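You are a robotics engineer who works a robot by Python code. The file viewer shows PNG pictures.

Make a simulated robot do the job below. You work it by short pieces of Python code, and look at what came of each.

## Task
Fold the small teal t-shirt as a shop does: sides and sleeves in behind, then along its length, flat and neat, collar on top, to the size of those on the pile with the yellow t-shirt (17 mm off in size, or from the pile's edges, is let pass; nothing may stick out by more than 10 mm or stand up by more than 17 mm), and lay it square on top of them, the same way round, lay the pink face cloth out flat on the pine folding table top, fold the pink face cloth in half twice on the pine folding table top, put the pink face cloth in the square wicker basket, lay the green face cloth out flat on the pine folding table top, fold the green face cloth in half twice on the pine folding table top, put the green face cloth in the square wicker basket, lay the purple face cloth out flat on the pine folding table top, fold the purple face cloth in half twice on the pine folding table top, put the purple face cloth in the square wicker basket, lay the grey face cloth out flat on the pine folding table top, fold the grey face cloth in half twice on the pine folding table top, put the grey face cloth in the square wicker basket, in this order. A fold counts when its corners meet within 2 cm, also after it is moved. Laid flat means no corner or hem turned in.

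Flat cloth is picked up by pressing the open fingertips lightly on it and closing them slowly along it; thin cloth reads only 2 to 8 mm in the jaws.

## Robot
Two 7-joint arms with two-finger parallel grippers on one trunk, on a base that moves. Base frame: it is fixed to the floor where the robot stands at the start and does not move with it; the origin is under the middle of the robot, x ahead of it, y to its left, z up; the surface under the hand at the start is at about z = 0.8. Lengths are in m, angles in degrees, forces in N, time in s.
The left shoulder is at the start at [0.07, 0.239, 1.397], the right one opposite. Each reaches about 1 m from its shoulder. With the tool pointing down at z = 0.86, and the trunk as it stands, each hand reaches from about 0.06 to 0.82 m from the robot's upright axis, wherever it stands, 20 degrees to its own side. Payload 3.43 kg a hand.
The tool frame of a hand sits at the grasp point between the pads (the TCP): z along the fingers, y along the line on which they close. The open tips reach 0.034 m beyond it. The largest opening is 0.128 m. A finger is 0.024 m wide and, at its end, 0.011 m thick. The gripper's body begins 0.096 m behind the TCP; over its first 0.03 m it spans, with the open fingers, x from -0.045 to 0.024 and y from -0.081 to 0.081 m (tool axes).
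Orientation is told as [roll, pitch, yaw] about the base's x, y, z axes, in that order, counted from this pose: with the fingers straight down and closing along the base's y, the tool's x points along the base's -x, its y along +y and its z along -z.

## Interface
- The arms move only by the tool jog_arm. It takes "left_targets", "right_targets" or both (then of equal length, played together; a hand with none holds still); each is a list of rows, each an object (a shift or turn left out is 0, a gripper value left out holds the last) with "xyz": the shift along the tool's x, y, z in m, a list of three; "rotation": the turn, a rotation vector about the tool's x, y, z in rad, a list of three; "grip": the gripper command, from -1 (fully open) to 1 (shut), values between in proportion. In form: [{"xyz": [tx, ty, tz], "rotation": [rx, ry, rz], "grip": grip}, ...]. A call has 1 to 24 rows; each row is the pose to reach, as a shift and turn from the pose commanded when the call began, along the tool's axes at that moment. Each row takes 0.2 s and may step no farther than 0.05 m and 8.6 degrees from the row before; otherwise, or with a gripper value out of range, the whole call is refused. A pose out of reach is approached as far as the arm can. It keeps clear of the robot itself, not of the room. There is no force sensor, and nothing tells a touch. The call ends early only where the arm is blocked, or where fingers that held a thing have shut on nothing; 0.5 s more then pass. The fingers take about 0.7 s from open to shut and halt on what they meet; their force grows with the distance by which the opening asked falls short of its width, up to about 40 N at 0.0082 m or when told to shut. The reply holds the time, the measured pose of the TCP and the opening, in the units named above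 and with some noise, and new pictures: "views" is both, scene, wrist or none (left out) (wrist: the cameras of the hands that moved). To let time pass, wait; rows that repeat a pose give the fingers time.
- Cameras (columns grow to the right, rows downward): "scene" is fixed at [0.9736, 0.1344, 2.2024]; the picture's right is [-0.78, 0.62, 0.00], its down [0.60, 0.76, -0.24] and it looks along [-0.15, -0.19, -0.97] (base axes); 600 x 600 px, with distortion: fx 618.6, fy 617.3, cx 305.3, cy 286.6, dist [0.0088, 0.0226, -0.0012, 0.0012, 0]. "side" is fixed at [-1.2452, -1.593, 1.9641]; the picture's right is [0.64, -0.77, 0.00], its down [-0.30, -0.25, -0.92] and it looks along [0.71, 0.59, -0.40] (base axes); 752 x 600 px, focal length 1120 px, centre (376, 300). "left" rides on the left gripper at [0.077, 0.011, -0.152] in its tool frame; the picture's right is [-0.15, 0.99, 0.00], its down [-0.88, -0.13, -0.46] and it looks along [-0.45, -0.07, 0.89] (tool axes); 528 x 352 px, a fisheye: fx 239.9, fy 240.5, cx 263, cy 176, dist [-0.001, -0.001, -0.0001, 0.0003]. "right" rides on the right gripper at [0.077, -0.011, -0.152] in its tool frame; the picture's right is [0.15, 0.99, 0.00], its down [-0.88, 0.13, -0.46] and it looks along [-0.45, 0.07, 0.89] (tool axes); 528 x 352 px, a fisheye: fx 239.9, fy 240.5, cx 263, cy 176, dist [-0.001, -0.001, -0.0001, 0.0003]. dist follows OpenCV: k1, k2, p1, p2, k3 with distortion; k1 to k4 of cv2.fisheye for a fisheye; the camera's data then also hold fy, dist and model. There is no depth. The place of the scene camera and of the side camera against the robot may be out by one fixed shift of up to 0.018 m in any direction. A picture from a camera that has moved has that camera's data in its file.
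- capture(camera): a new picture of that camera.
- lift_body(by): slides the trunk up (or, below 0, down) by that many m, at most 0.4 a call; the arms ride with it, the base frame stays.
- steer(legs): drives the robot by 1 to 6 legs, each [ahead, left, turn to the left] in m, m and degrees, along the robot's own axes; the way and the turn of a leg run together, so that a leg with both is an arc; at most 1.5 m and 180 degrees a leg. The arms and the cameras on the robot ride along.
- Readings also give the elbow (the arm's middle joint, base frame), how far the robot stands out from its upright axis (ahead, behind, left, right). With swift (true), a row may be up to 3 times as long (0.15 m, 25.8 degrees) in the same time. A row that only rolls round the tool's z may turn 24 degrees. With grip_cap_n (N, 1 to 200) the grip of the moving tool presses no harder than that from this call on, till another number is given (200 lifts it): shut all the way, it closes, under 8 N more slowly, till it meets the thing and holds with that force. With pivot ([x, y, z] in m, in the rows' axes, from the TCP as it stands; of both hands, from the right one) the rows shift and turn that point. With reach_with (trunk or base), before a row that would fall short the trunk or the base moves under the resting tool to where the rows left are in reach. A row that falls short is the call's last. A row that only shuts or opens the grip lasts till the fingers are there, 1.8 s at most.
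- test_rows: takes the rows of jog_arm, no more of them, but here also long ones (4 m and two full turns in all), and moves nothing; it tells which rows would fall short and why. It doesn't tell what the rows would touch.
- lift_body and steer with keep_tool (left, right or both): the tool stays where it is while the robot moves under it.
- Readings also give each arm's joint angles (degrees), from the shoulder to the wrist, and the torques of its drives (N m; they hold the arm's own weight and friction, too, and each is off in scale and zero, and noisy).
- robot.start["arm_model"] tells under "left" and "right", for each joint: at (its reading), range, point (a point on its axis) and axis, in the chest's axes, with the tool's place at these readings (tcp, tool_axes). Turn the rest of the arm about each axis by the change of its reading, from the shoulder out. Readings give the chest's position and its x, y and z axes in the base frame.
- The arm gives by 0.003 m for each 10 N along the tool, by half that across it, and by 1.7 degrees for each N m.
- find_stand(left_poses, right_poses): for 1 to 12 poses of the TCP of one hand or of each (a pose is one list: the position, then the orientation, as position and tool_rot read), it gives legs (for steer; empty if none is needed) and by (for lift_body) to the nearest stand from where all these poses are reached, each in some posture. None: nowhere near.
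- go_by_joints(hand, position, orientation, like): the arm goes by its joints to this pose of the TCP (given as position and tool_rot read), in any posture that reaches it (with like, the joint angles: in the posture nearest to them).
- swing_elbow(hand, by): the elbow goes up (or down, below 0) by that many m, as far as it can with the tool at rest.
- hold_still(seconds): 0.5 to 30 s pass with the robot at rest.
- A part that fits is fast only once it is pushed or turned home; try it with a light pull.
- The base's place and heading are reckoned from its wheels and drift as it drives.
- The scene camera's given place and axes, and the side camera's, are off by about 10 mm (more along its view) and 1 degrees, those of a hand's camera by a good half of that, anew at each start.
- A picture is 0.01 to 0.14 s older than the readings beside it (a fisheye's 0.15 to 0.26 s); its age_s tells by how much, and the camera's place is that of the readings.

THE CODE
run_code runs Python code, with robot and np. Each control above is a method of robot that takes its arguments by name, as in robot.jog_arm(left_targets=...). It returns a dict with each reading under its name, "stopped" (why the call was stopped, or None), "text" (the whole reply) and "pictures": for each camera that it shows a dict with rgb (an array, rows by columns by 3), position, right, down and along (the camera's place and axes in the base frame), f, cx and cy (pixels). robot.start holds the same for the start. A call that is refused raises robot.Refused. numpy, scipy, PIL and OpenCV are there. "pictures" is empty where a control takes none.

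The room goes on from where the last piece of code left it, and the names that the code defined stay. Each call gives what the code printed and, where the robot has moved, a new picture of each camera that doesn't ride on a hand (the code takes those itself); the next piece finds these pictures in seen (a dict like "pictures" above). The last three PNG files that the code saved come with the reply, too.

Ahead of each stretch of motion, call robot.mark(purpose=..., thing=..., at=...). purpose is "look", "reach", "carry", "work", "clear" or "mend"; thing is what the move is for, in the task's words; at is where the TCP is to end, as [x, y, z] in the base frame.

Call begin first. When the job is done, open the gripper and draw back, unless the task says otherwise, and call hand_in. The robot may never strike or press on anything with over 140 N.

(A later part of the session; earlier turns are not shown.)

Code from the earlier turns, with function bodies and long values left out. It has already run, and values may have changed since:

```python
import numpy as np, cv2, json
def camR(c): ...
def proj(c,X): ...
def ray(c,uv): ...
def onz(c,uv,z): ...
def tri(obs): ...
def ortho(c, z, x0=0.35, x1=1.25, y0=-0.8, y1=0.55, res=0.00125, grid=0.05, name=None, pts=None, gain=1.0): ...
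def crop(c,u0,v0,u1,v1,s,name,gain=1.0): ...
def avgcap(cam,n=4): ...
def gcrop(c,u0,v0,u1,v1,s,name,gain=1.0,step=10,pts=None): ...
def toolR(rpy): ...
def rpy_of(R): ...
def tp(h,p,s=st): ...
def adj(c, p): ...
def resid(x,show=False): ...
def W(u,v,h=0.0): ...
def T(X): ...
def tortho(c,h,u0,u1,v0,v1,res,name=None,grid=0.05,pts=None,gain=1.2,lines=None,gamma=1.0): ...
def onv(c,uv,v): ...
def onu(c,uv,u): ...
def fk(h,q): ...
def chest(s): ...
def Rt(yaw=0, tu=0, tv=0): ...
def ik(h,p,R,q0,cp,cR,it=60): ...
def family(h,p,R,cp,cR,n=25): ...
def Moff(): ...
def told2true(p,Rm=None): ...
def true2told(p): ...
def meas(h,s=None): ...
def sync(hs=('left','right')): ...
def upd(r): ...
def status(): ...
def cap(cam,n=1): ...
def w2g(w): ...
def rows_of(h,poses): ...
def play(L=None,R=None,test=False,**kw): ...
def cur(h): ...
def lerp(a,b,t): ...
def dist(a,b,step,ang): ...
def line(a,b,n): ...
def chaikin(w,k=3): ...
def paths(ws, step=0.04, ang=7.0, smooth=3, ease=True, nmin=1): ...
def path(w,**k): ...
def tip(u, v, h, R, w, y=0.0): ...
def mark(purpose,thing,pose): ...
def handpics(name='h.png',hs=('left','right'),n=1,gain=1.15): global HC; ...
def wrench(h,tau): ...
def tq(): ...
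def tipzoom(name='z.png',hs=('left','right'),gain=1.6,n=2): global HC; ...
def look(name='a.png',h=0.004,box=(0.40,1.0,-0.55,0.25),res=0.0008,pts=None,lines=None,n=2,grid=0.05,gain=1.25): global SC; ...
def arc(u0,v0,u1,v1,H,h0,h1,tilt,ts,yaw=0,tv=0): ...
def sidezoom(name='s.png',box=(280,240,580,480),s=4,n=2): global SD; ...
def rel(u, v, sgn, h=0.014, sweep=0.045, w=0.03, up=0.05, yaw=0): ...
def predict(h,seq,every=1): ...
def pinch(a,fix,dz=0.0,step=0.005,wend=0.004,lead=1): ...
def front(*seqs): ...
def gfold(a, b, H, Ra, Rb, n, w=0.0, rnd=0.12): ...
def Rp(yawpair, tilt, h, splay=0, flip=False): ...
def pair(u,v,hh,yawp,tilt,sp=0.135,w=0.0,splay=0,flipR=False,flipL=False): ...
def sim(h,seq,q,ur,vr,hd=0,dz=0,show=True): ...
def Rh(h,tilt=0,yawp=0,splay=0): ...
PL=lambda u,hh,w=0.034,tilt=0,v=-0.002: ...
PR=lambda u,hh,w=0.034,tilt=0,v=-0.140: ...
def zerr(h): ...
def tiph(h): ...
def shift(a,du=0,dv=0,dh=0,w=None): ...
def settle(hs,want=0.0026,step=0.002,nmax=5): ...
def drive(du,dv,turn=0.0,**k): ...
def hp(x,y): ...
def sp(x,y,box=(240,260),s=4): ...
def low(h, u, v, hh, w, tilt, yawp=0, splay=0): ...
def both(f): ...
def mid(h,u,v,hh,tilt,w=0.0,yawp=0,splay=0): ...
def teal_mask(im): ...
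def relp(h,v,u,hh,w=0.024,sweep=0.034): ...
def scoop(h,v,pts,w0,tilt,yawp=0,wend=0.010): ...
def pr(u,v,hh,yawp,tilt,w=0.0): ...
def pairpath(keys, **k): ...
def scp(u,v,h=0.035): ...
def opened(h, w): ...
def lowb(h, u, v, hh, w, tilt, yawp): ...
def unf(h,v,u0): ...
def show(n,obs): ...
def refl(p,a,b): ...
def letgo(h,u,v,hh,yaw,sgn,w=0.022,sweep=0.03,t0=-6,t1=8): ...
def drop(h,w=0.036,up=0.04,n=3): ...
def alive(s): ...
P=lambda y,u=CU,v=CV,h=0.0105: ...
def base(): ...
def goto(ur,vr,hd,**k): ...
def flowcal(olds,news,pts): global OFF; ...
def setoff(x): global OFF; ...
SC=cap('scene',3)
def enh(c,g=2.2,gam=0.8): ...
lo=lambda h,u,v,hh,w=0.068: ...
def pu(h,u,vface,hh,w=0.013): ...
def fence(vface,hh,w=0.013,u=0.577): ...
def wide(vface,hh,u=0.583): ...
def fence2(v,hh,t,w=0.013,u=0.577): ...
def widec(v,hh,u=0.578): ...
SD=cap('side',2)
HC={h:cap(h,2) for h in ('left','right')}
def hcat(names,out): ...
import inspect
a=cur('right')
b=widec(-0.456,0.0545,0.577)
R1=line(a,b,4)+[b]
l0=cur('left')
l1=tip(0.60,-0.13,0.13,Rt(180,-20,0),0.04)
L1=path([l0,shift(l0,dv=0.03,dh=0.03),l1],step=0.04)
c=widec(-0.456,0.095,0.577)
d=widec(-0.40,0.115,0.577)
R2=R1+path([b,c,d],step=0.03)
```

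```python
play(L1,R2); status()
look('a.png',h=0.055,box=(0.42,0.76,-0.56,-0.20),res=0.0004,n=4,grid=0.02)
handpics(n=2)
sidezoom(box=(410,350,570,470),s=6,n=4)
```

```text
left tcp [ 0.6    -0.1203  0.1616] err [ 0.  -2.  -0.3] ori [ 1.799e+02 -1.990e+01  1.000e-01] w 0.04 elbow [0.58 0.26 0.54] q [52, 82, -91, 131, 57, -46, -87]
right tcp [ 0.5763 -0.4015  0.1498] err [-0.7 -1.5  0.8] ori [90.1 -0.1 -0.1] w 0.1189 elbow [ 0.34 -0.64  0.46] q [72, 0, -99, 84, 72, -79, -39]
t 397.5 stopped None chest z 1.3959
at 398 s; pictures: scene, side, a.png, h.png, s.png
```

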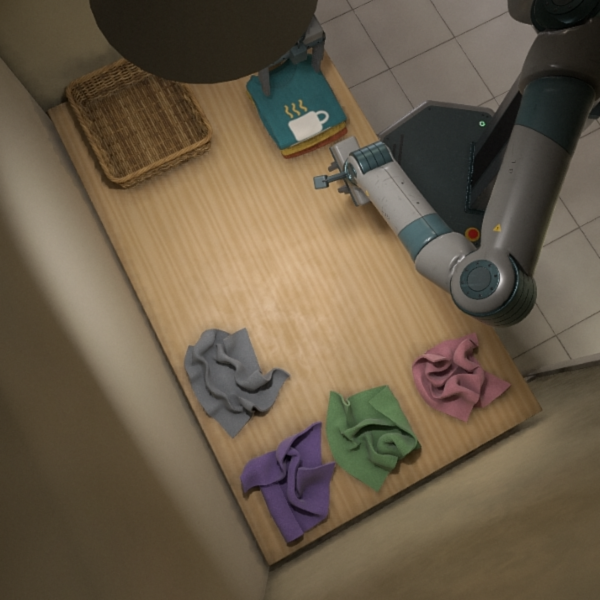

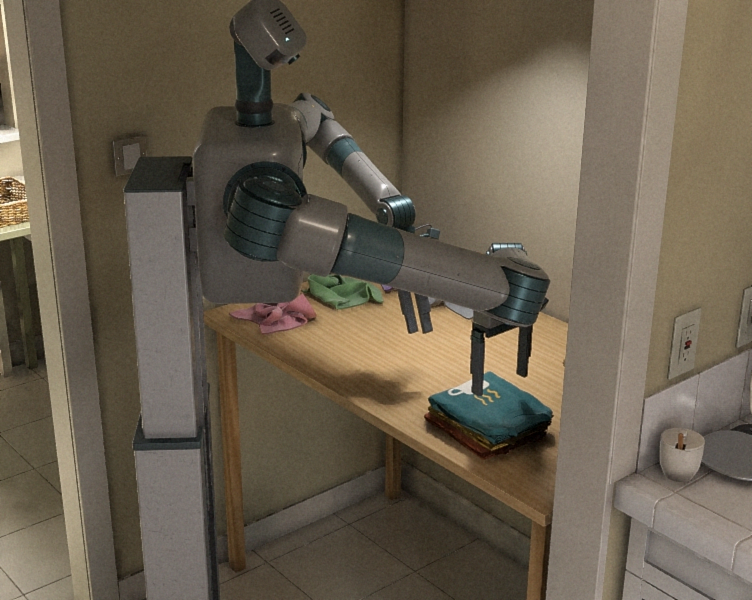

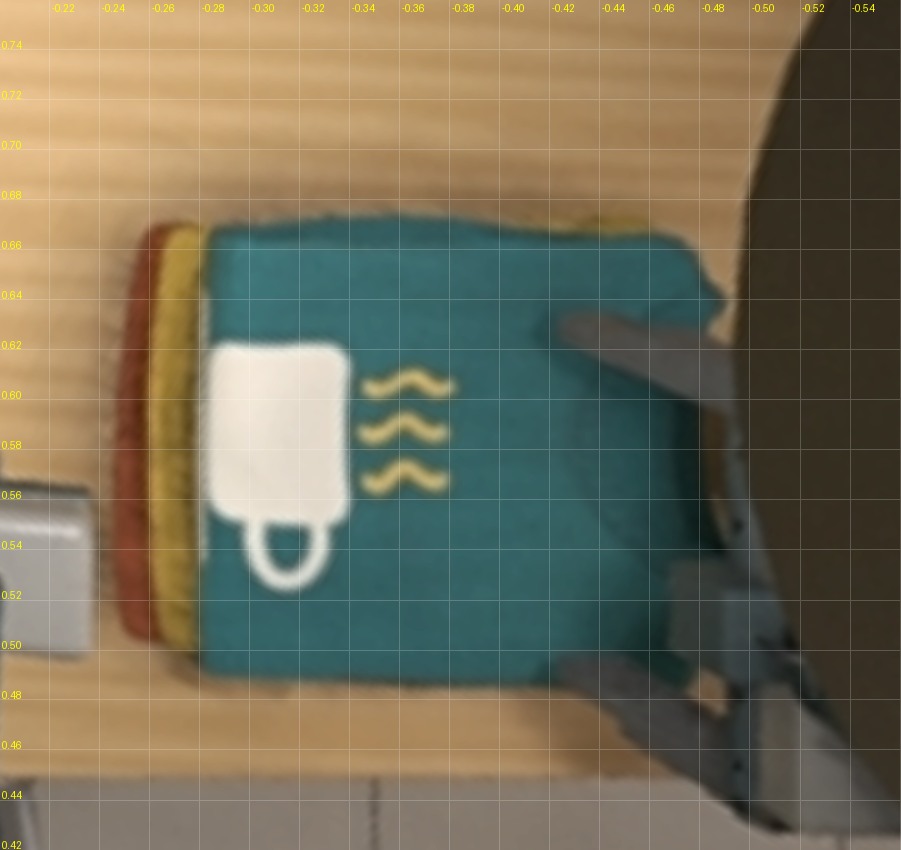

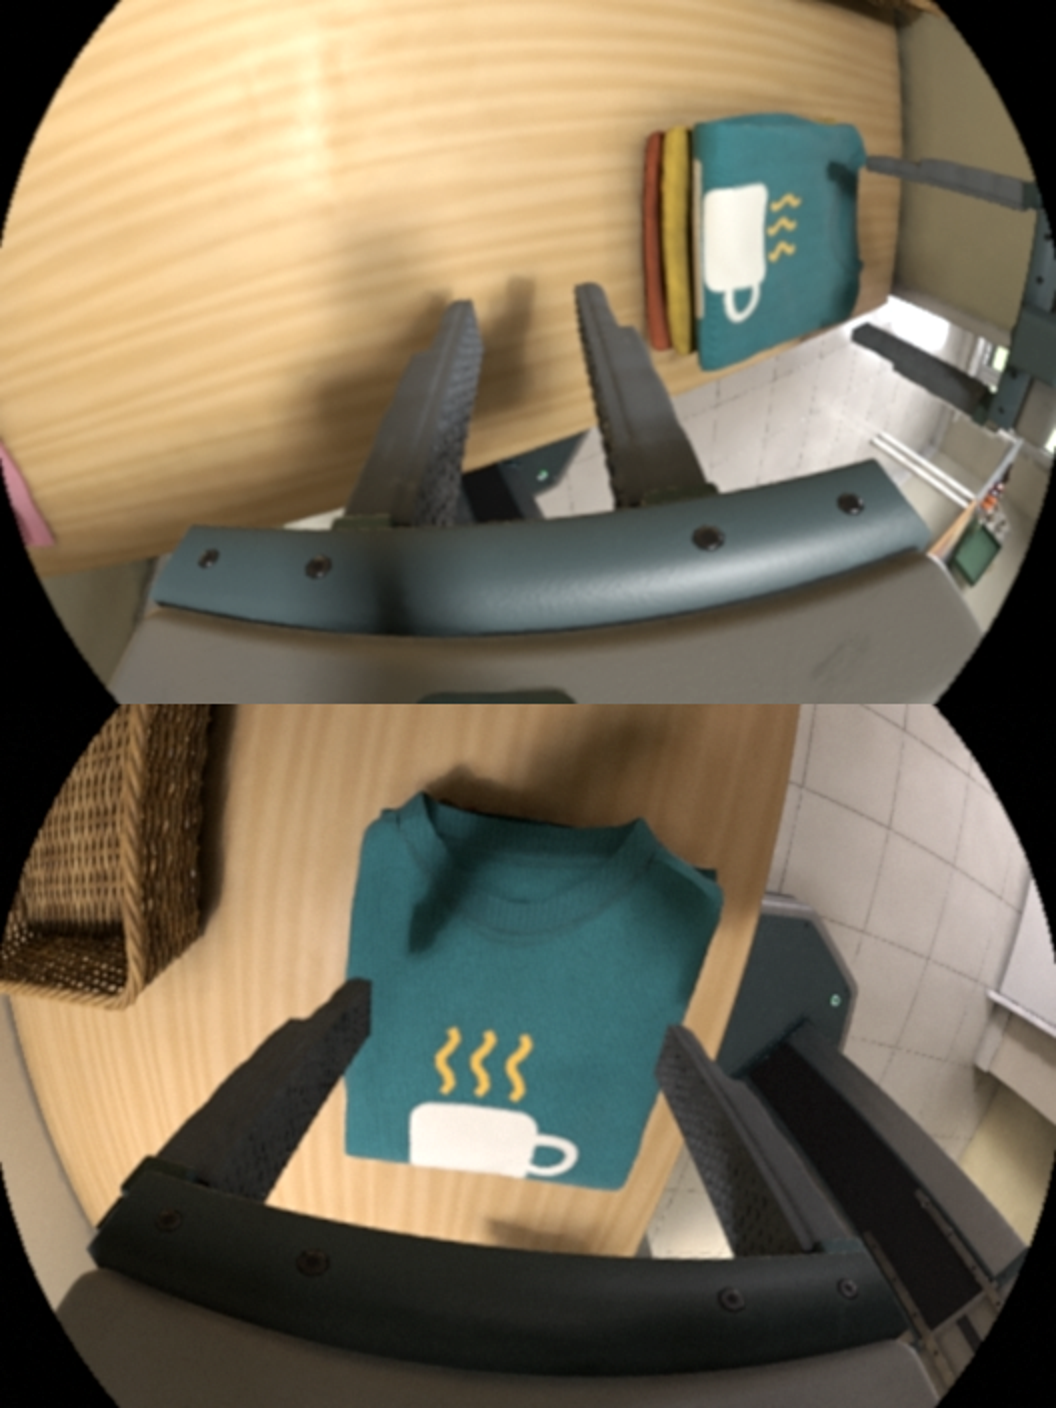

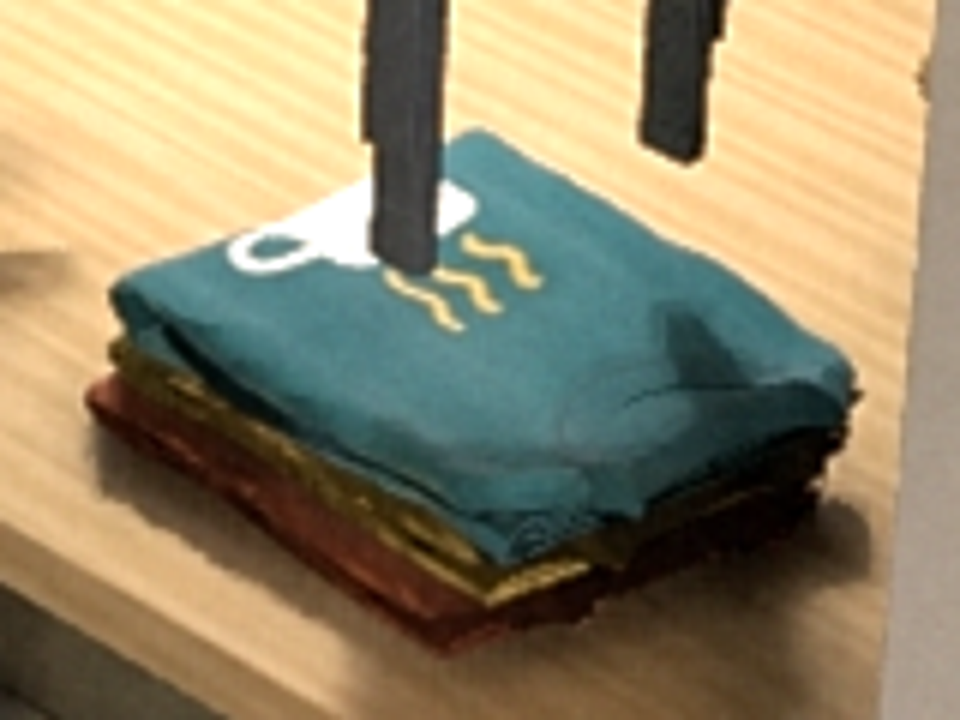

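```python
# features: mug top corners, handle centre, steam ends
show('mug far-top',[(HC['left'],hp(766,185)),(HC['right'],hp(413,1105)),(SC,scp(0.621,-0.339,0.055))])
show('handle ctr',[(HC['left'],hp(741,303)),(HC['right'],hp(550,1156)),(SC,scp(0.541,-0.315,0.055)),(SD,sp(268,250,(410,350),6))])
show('steam near end',[(HC['left'],hp(794,250)),(HC['right'],hp(526,1037)),(SC,scp(0.567,-0.379,0.055)),(SD,sp(460,329,(410,350),6))])
show('far collar tip',[(HC['left'],hp(866,158)),(HC['right'],hp(423,793)),(SC,scp(0.638,-0.491,0.055)),(SD,sp(861,395,(410,350),6))])
show('near collar tip',[(HC['left'],hp(863,265)),(HC['right'],hp(641,819)),(SD,sp(637,520,(410,350),6))])
```

```text
mug far-top [ 0.623  -0.3298  0.0714] [0.002  0.0006 0.0022]
handle ctr [ 0.5426 -0.3067  0.0705] [0.0029 0.0008 0.0032 0.0006]
steam near end [ 0.567  -0.3757  0.0599] [0.0029 0.0015 0.0016 0.0021]
far collar tip [ 0.6367 -0.4922  0.0551] [0.0053 0.0022 0.0016 0.0072]
near collar tip [ 0.5291 -0.4967  0.0521] [0.0018 0.0018 0.002 ]
at 398 s; pictures: none, as the robot has not moved
```

```python
def pt(v,hh,w,u=0.578): return tip(u,v,hh,Rt(90,0,0),w)
a=cur('right')
s=path([a,pt(-0.300,0.105,0.118),pt(-0.299,0.066,0.118)],step=0.035)+[pt(-0.298,0.055,0.118),pt(-0.297,0.0505,0.118),pt(-0.297,0.0500,0.118),pt(-0.297,0.0500,0.118)]
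s+=[pt(-0.297,0.062,0.118),pt(-0.297,0.082,0.118),pt(-0.297,0.090,0.08),pt(-0.297,0.088,0.04),pt(-0.297,0.082,0.034)]
mark('work','teal t-shirt',pt(-0.297,0.05,0.118))
# left hand moves a little further off while the right comes in
l0=cur('left'); l1=tip(0.60,-0.09,0.11,Rt(180,-25,0),0.04)
play(line(l0,l1,3),s); status()
handpics(n=2); sidezoom(box=(410,350,570,470),s=6,n=4)
```

```text
left tcp [ 0.6001 -0.0771  0.1412] err [ 0.1 -1.5  0.4] ori [179.9 -24.9  -0. ] w 0.04 elbow [0.55 0.29 0.56] q [47, 87, -94, 128, 57, -31, -94]
right tcp [ 0.5774 -0.2985  0.1164] err [-0.6 -1.5  0.4] ori [90.1  0.   0. ] w 0.0339 elbow [ 0.37 -0.56  0.43] q [68, -11, -102, 78, 70, -78, -33]
t 400.9 stopped None chest z 1.3954
at 401 s; pictures: scene, side, h.png, s.png
```

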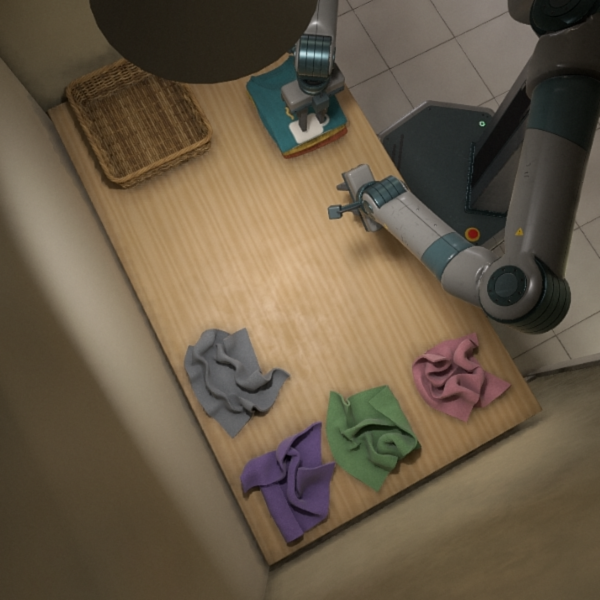

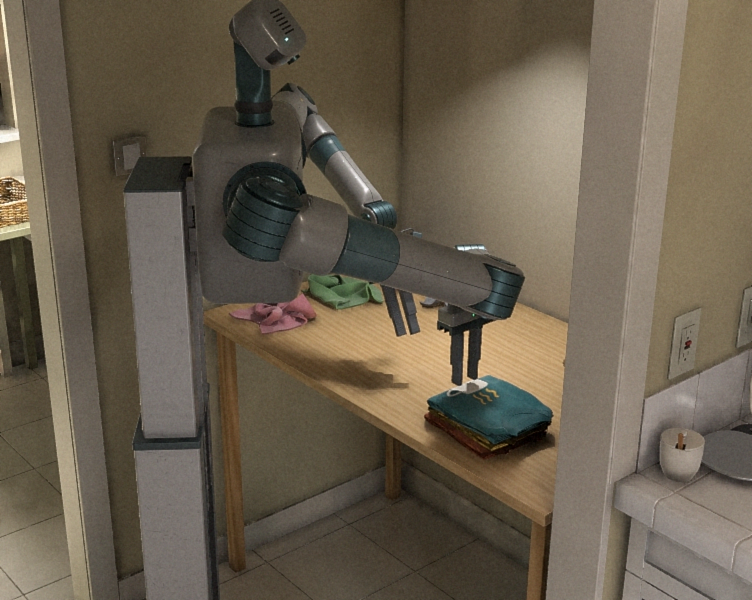

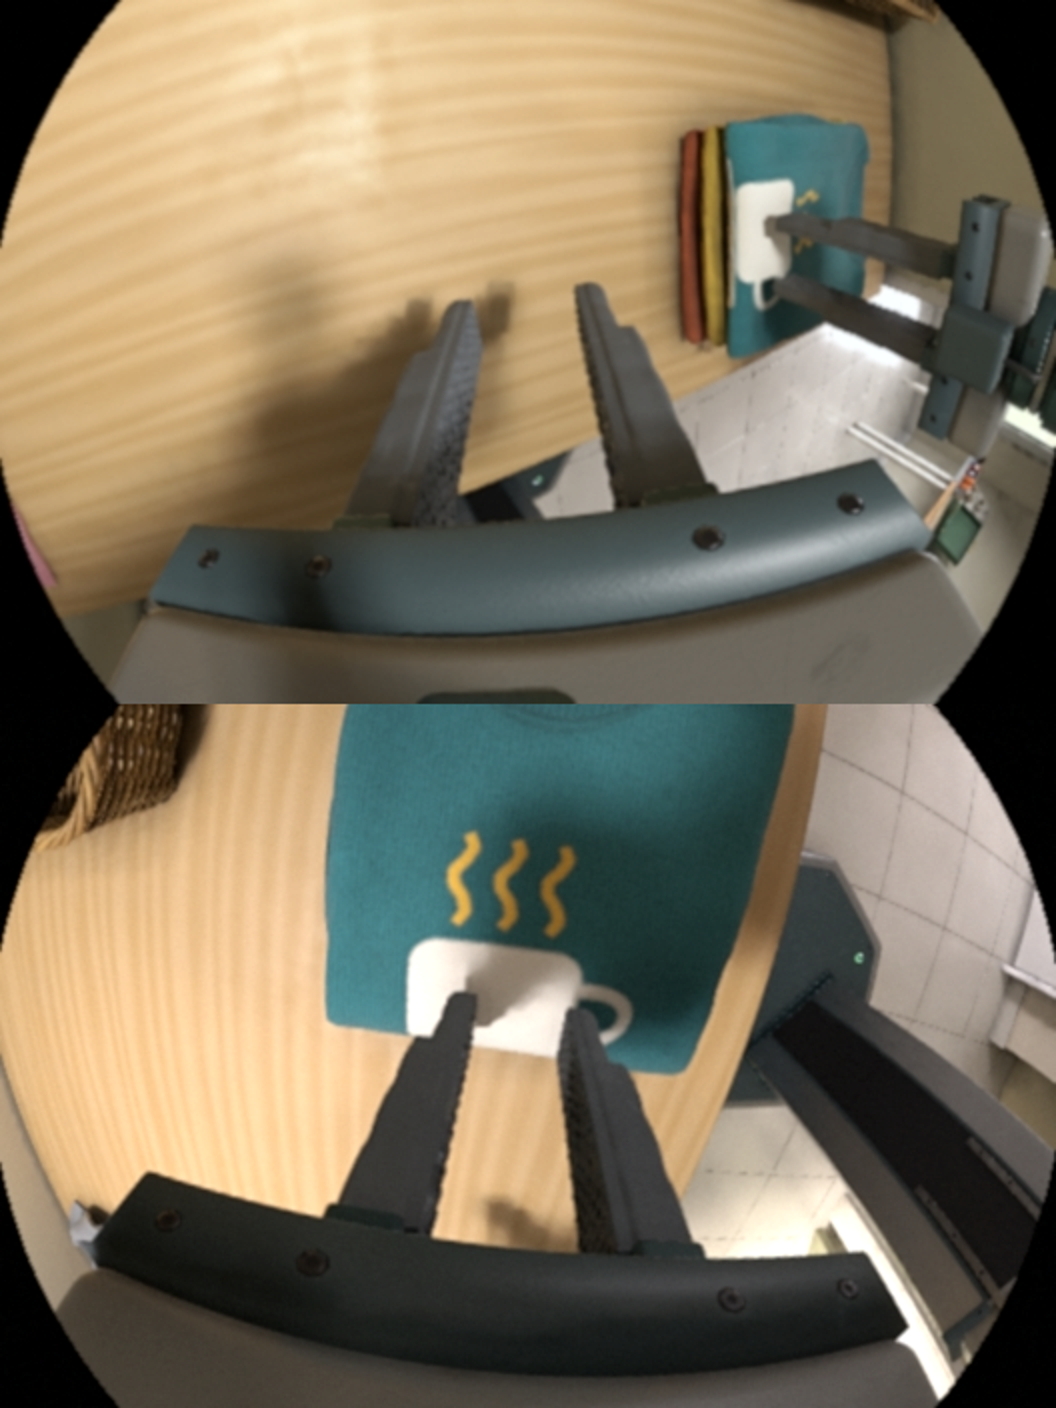

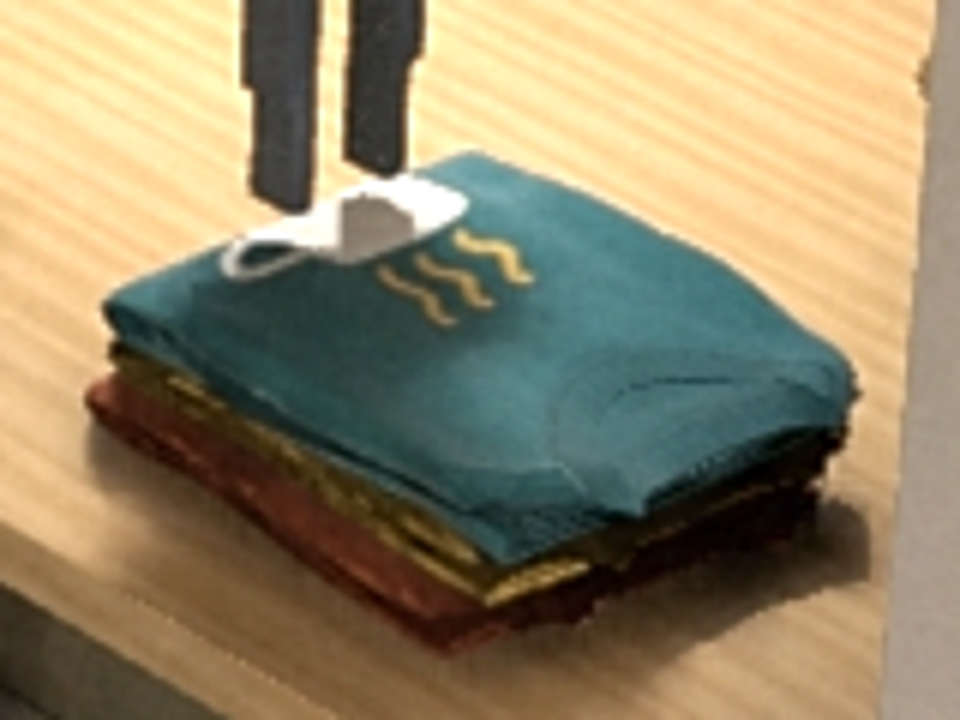

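```python
s=[pt(-0.297,0.068,0.034),pt(-0.296,0.056,0.034),pt(-0.295,0.0505,0.034),pt(-0.295,0.0500,0.034),pt(-0.295,0.0500,0.034),pt(-0.295,0.060,0.034)]
mark('work','teal t-shirt',pt(-0.295,0.05,0.034))
play(None,s)
e=pt(-0.31,0.15,0.036,u=0.57)
mark('clear','teal t-shirt',e)
play(None,path([cur('right'),pt(-0.295,0.11,0.036),e],step=0.04)); status()
look('a.png',h=0.055,box=(0.42,0.76,-0.56,-0.20),res=0.0004,n=4,grid=0.02)
handpics(n=2); sidezoom(box=(410,350,570,470),s=6,n=4)
```

```text
left tcp [ 0.6001 -0.077   0.141 ] err [ 0.1 -1.4  0.2] ori [179.9 -24.9  -0. ] w 0.04 elbow [0.55 0.29 0.56] q [47, 87, -94, 128, 57, -31, -94]
right tcp [ 0.5695 -0.3113  0.1847] err [-0.5 -1.3  0.7] ori [90.  -0.1  0. ] w 0.0368 elbow [ 0.37 -0.58  0.47] q [73, -8, -98, 86, 73, -83, -30]
t 403.9 stopped None chest z 1.3965
at 404 s; pictures: scene, side, a.png, h.png, s.png
```

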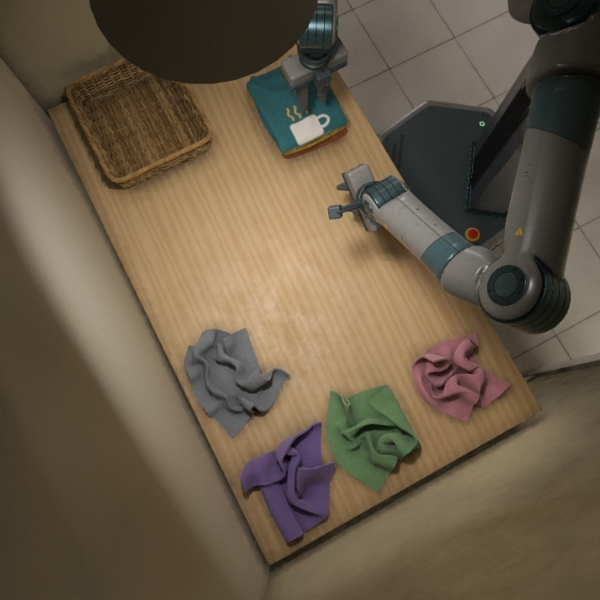

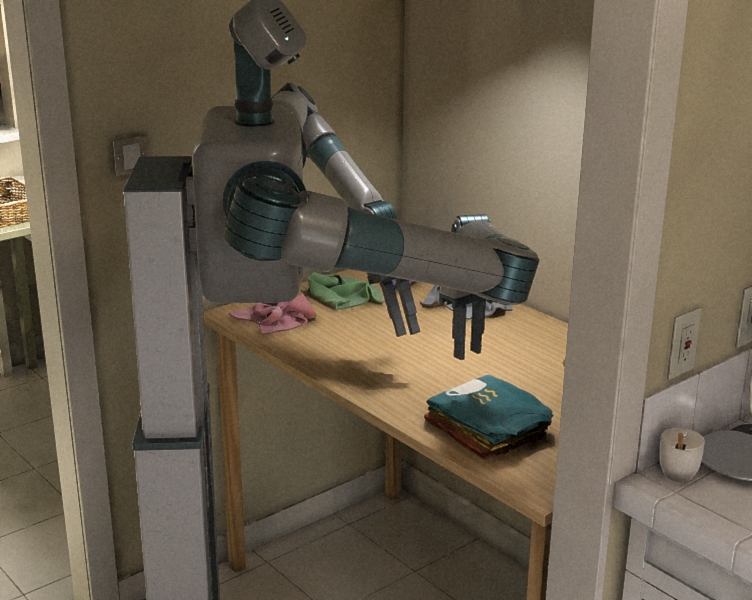

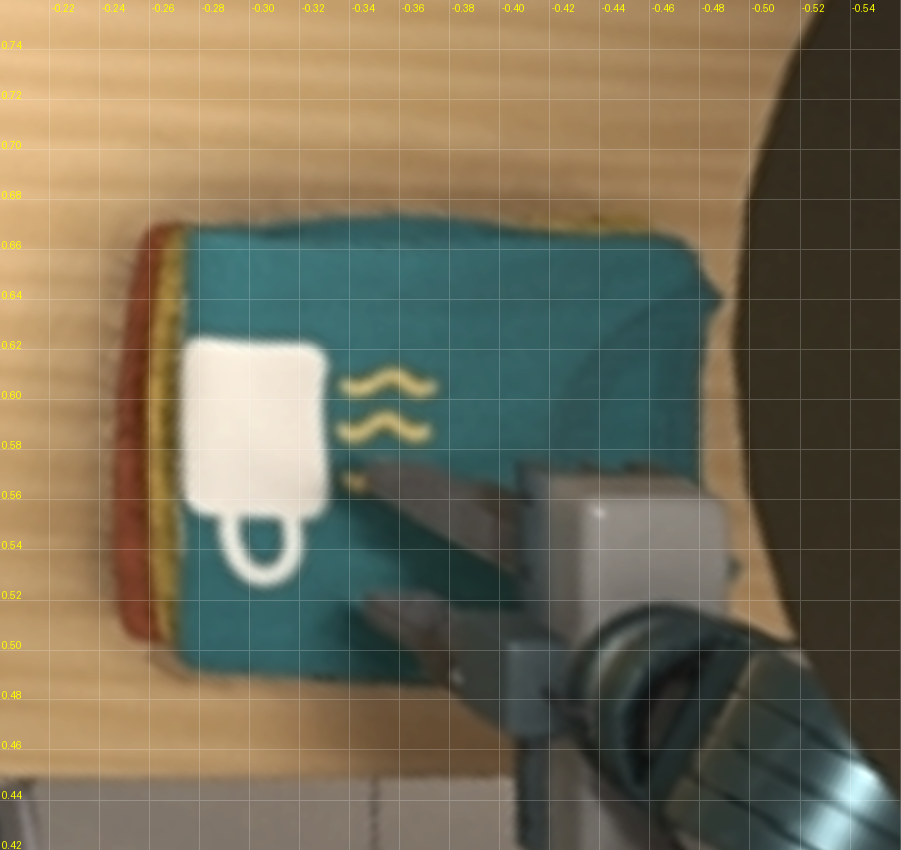

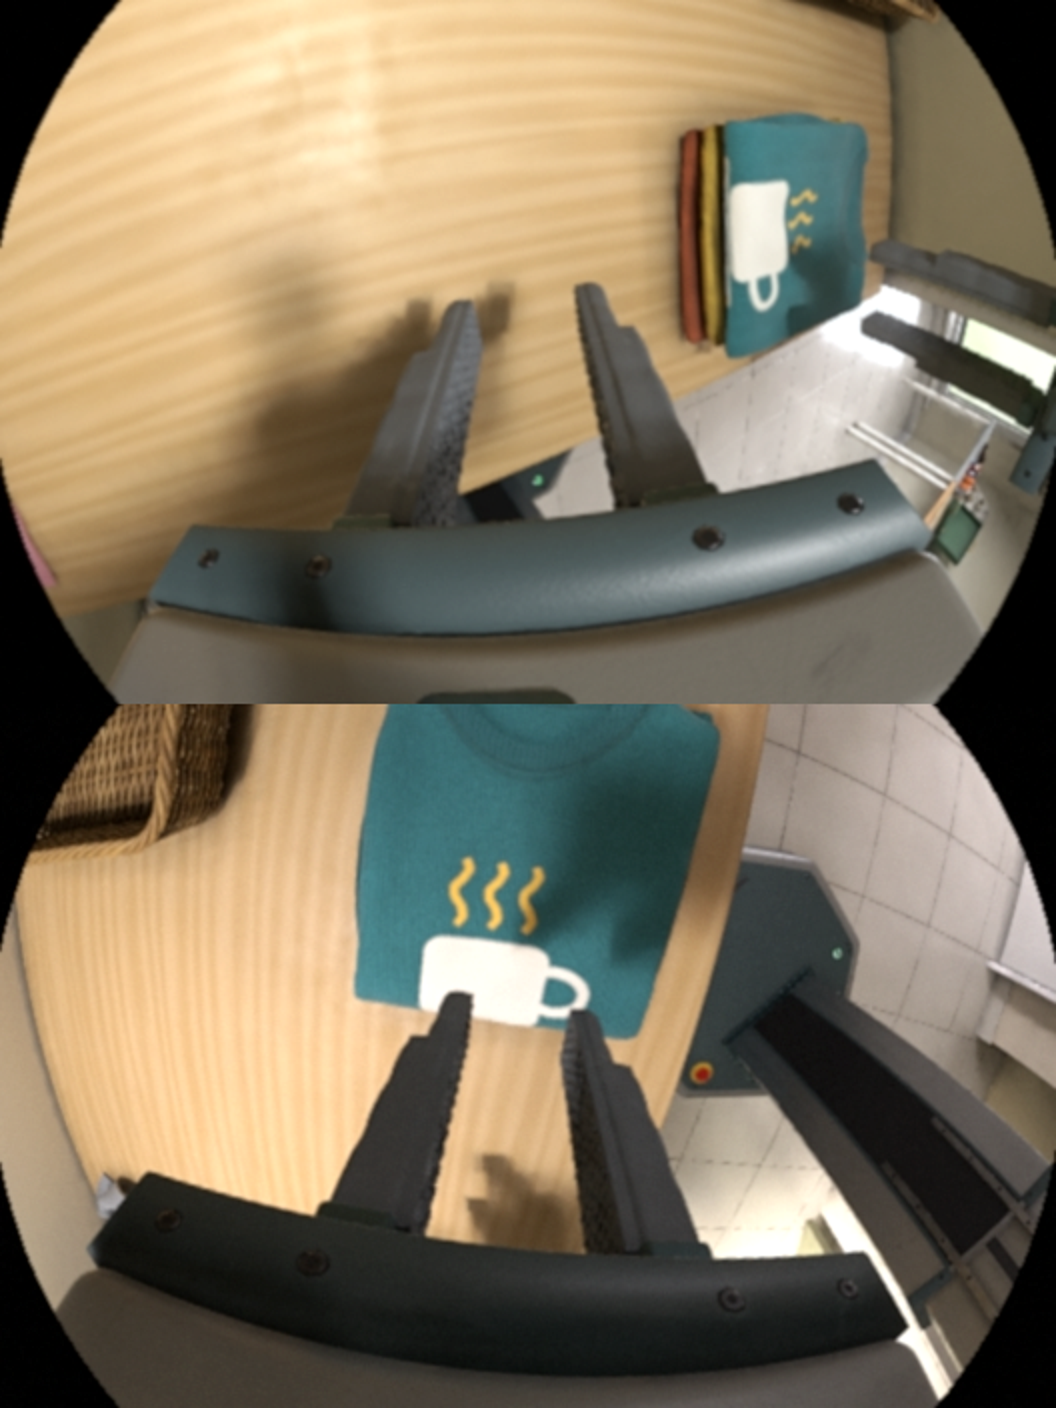

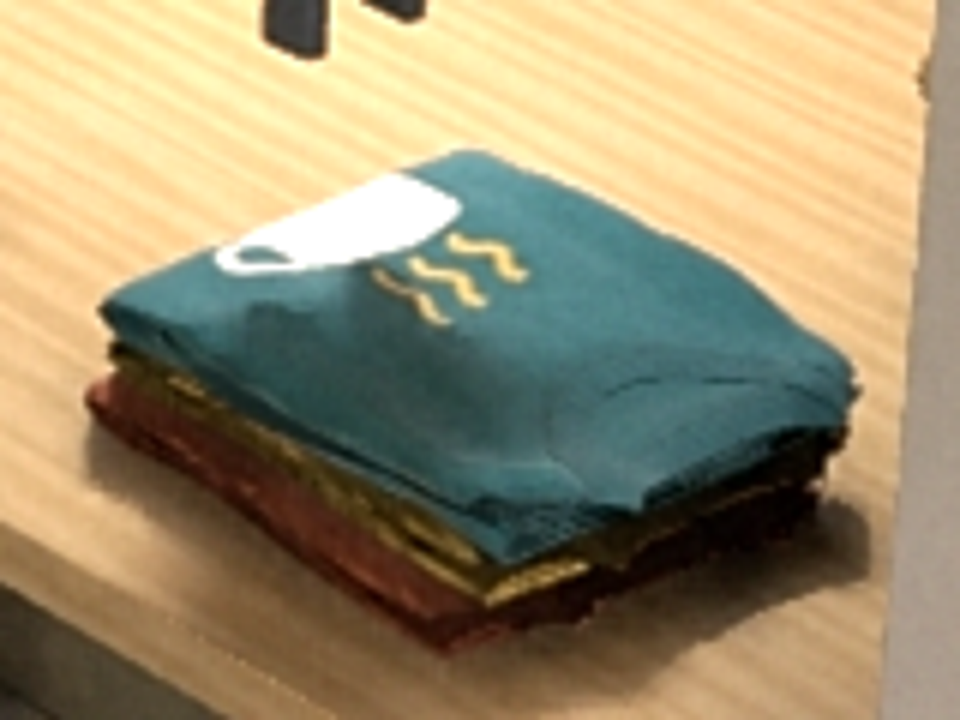

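```python
B=(410,350)
show('mug far-top',[(HC['left'],hp(787,182)),(HC['right'],hp(425,937)),(SC,scp(0.622,-0.330,0.055)),(SD,sp(462,203,B,6))])
show('handle ctr',[(HC['left'],hp(763,292)),(HC['right'],hp(563,992)),(SC,scp(0.543,-0.305,0.055)),(SD,sp(256,256,B,6))])
show('steam far end',[(HC['left'],hp(818,195)),(HC['right'],hp(469,858)),(SC,scp(0.605,-0.374,0.055)),(SD,sp(527,274,B,6))])
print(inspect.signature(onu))
for x,y in [(480,150),(560,175),(620,205),(700,250),(750,280),(800,325),(840,350)]:
    print((x,y),[T(onu(SD,sp(x,y,B,6),u))[0].round(3).tolist() if np.ndim(onu(SD,sp(x,y,B,6),u))>1 else T(onu(SD,sp(x,y,B,6),u)).round(3).tolist() for u in (0.65,0.662)])
for x,y in [(100,305),(200,365),(300,425),(400,470),(480,505)]:
    X=onu(SD,sp(x,y,B,6),0.49); print('near',(x,y),T(np.reshape(X,-1)).round(3))
```

```text
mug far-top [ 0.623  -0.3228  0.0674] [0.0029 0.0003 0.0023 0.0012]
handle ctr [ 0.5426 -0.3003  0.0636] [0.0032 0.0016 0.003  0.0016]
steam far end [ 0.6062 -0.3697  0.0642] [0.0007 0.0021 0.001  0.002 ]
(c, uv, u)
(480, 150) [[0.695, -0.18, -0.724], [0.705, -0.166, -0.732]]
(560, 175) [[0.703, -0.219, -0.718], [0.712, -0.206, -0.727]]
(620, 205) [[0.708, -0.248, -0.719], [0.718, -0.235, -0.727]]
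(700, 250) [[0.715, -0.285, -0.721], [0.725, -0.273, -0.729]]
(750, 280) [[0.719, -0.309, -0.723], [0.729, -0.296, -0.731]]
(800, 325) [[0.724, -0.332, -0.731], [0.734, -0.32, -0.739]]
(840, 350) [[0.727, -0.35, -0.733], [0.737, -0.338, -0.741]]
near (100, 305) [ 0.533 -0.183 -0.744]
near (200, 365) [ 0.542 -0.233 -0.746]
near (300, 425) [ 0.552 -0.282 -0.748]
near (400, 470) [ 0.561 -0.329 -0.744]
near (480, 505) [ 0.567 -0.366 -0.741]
at 404 s; pictures: none, as the robot has not moved
```

```python
for x,y in [(480,150),(560,175),(620,205),(700,250),(750,280),(800,325),(840,350)]:
    print((x,y),[np.reshape(onu(SD,sp(x,y,B,6),u),-1).round(3).tolist() for u in (0.65,0.662)])
for x,y in [(100,305),(200,365),(300,425),(400,470),(480,505)]:
    print('near',(x,y),np.reshape(onu(SD,sp(x,y,B,6),0.49),-1).round(3))
# pink and the others
look('a.png',h=0.01,box=(0.42,1.13,-0.05,0.55),res=0.0006,n=6,grid=0.05,gain=1.4)
```

```text
(480, 150) [[0.65, -0.305, 0.074], [0.662, -0.294, 0.066]]
(560, 175) [[0.65, -0.345, 0.08], [0.662, -0.334, 0.071]]
(620, 205) [[0.65, -0.374, 0.079], [0.662, -0.363, 0.071]]
(700, 250) [[0.65, -0.413, 0.077], [0.662, -0.402, 0.069]]
(750, 280) [[0.65, -0.436, 0.075], [0.662, -0.426, 0.067]]
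(800, 325) [[0.65, -0.46, 0.067], [0.662, -0.45, 0.059]]
(840, 350) [[0.65, -0.479, 0.065], [0.662, -0.469, 0.057]]
near (100, 305) [ 0.49  -0.278  0.054]
near (200, 365) [ 0.49  -0.329  0.052]
near (300, 425) [ 0.49  -0.379  0.05 ]
near (400, 470) [ 0.49  -0.427  0.054]
near (480, 505) [ 0.49  -0.465  0.057]
at 404 s; pictures: a.png
```

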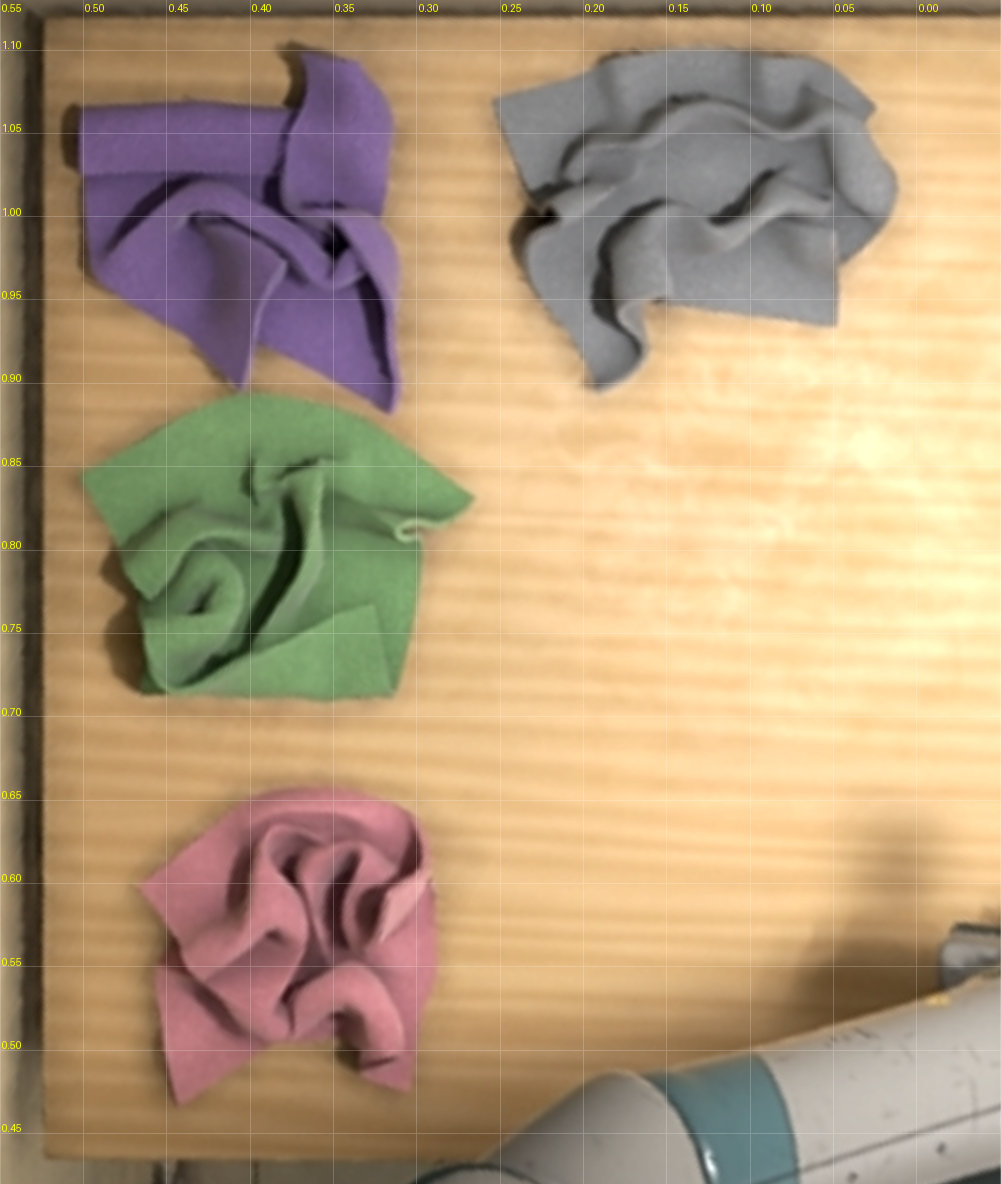

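```python
U0=0.627
q=lambda v,hh: pt(v,hh,0.036,u=U0)
s=path([cur('right'),q(-0.345,0.105),q(-0.345,0.070)],step=0.035)+[q(-0.345,0.058),q(-0.345,0.0535),q(-0.345,0.0530),q(-0.345,0.064),q(-0.355,0.082),q(-0.385,0.086),q(-0.405,0.076),q(-0.405,0.060),q(-0.405,0.0545),q(-0.405,0.0540),q(-0.405,0.066)]
mark('work','teal t-shirt',q(-0.405,0.054))
play(None,s)
e=pt(-0.27,0.16,0.036,u=0.60)
mark('clear','teal t-shirt',e)
play(None,path([cur('right'),q(-0.405,0.12),e],step=0.045)); status()
look('a.png',h=0.055,box=(0.42,0.76,-0.56,-0.20),res=0.0004,n=4,grid=0.02)
handpics(n=2); sidezoom(box=(410,350,570,470),s=6,n=4)
```

```text
left tcp [ 0.6002 -0.0773  0.1411] err [ 0.2 -1.7  0.3] ori [179.9 -24.9  -0. ] w 0.04 elbow [0.55 0.29 0.56] q [47, 87, -94, 128, 57, -31, -94]
right tcp [ 0.5998 -0.2717  0.1948] err [-0.2 -1.7  0.8] ori [90.  -0.  -0.1] w 0.0368 elbow [ 0.39 -0.54  0.48] q [74, -14, -97, 78, 75, -83, -32]
t 409.6 stopped None chest z 1.3962
at 410 s; pictures: scene, side, a.png, h.png, s.png
```

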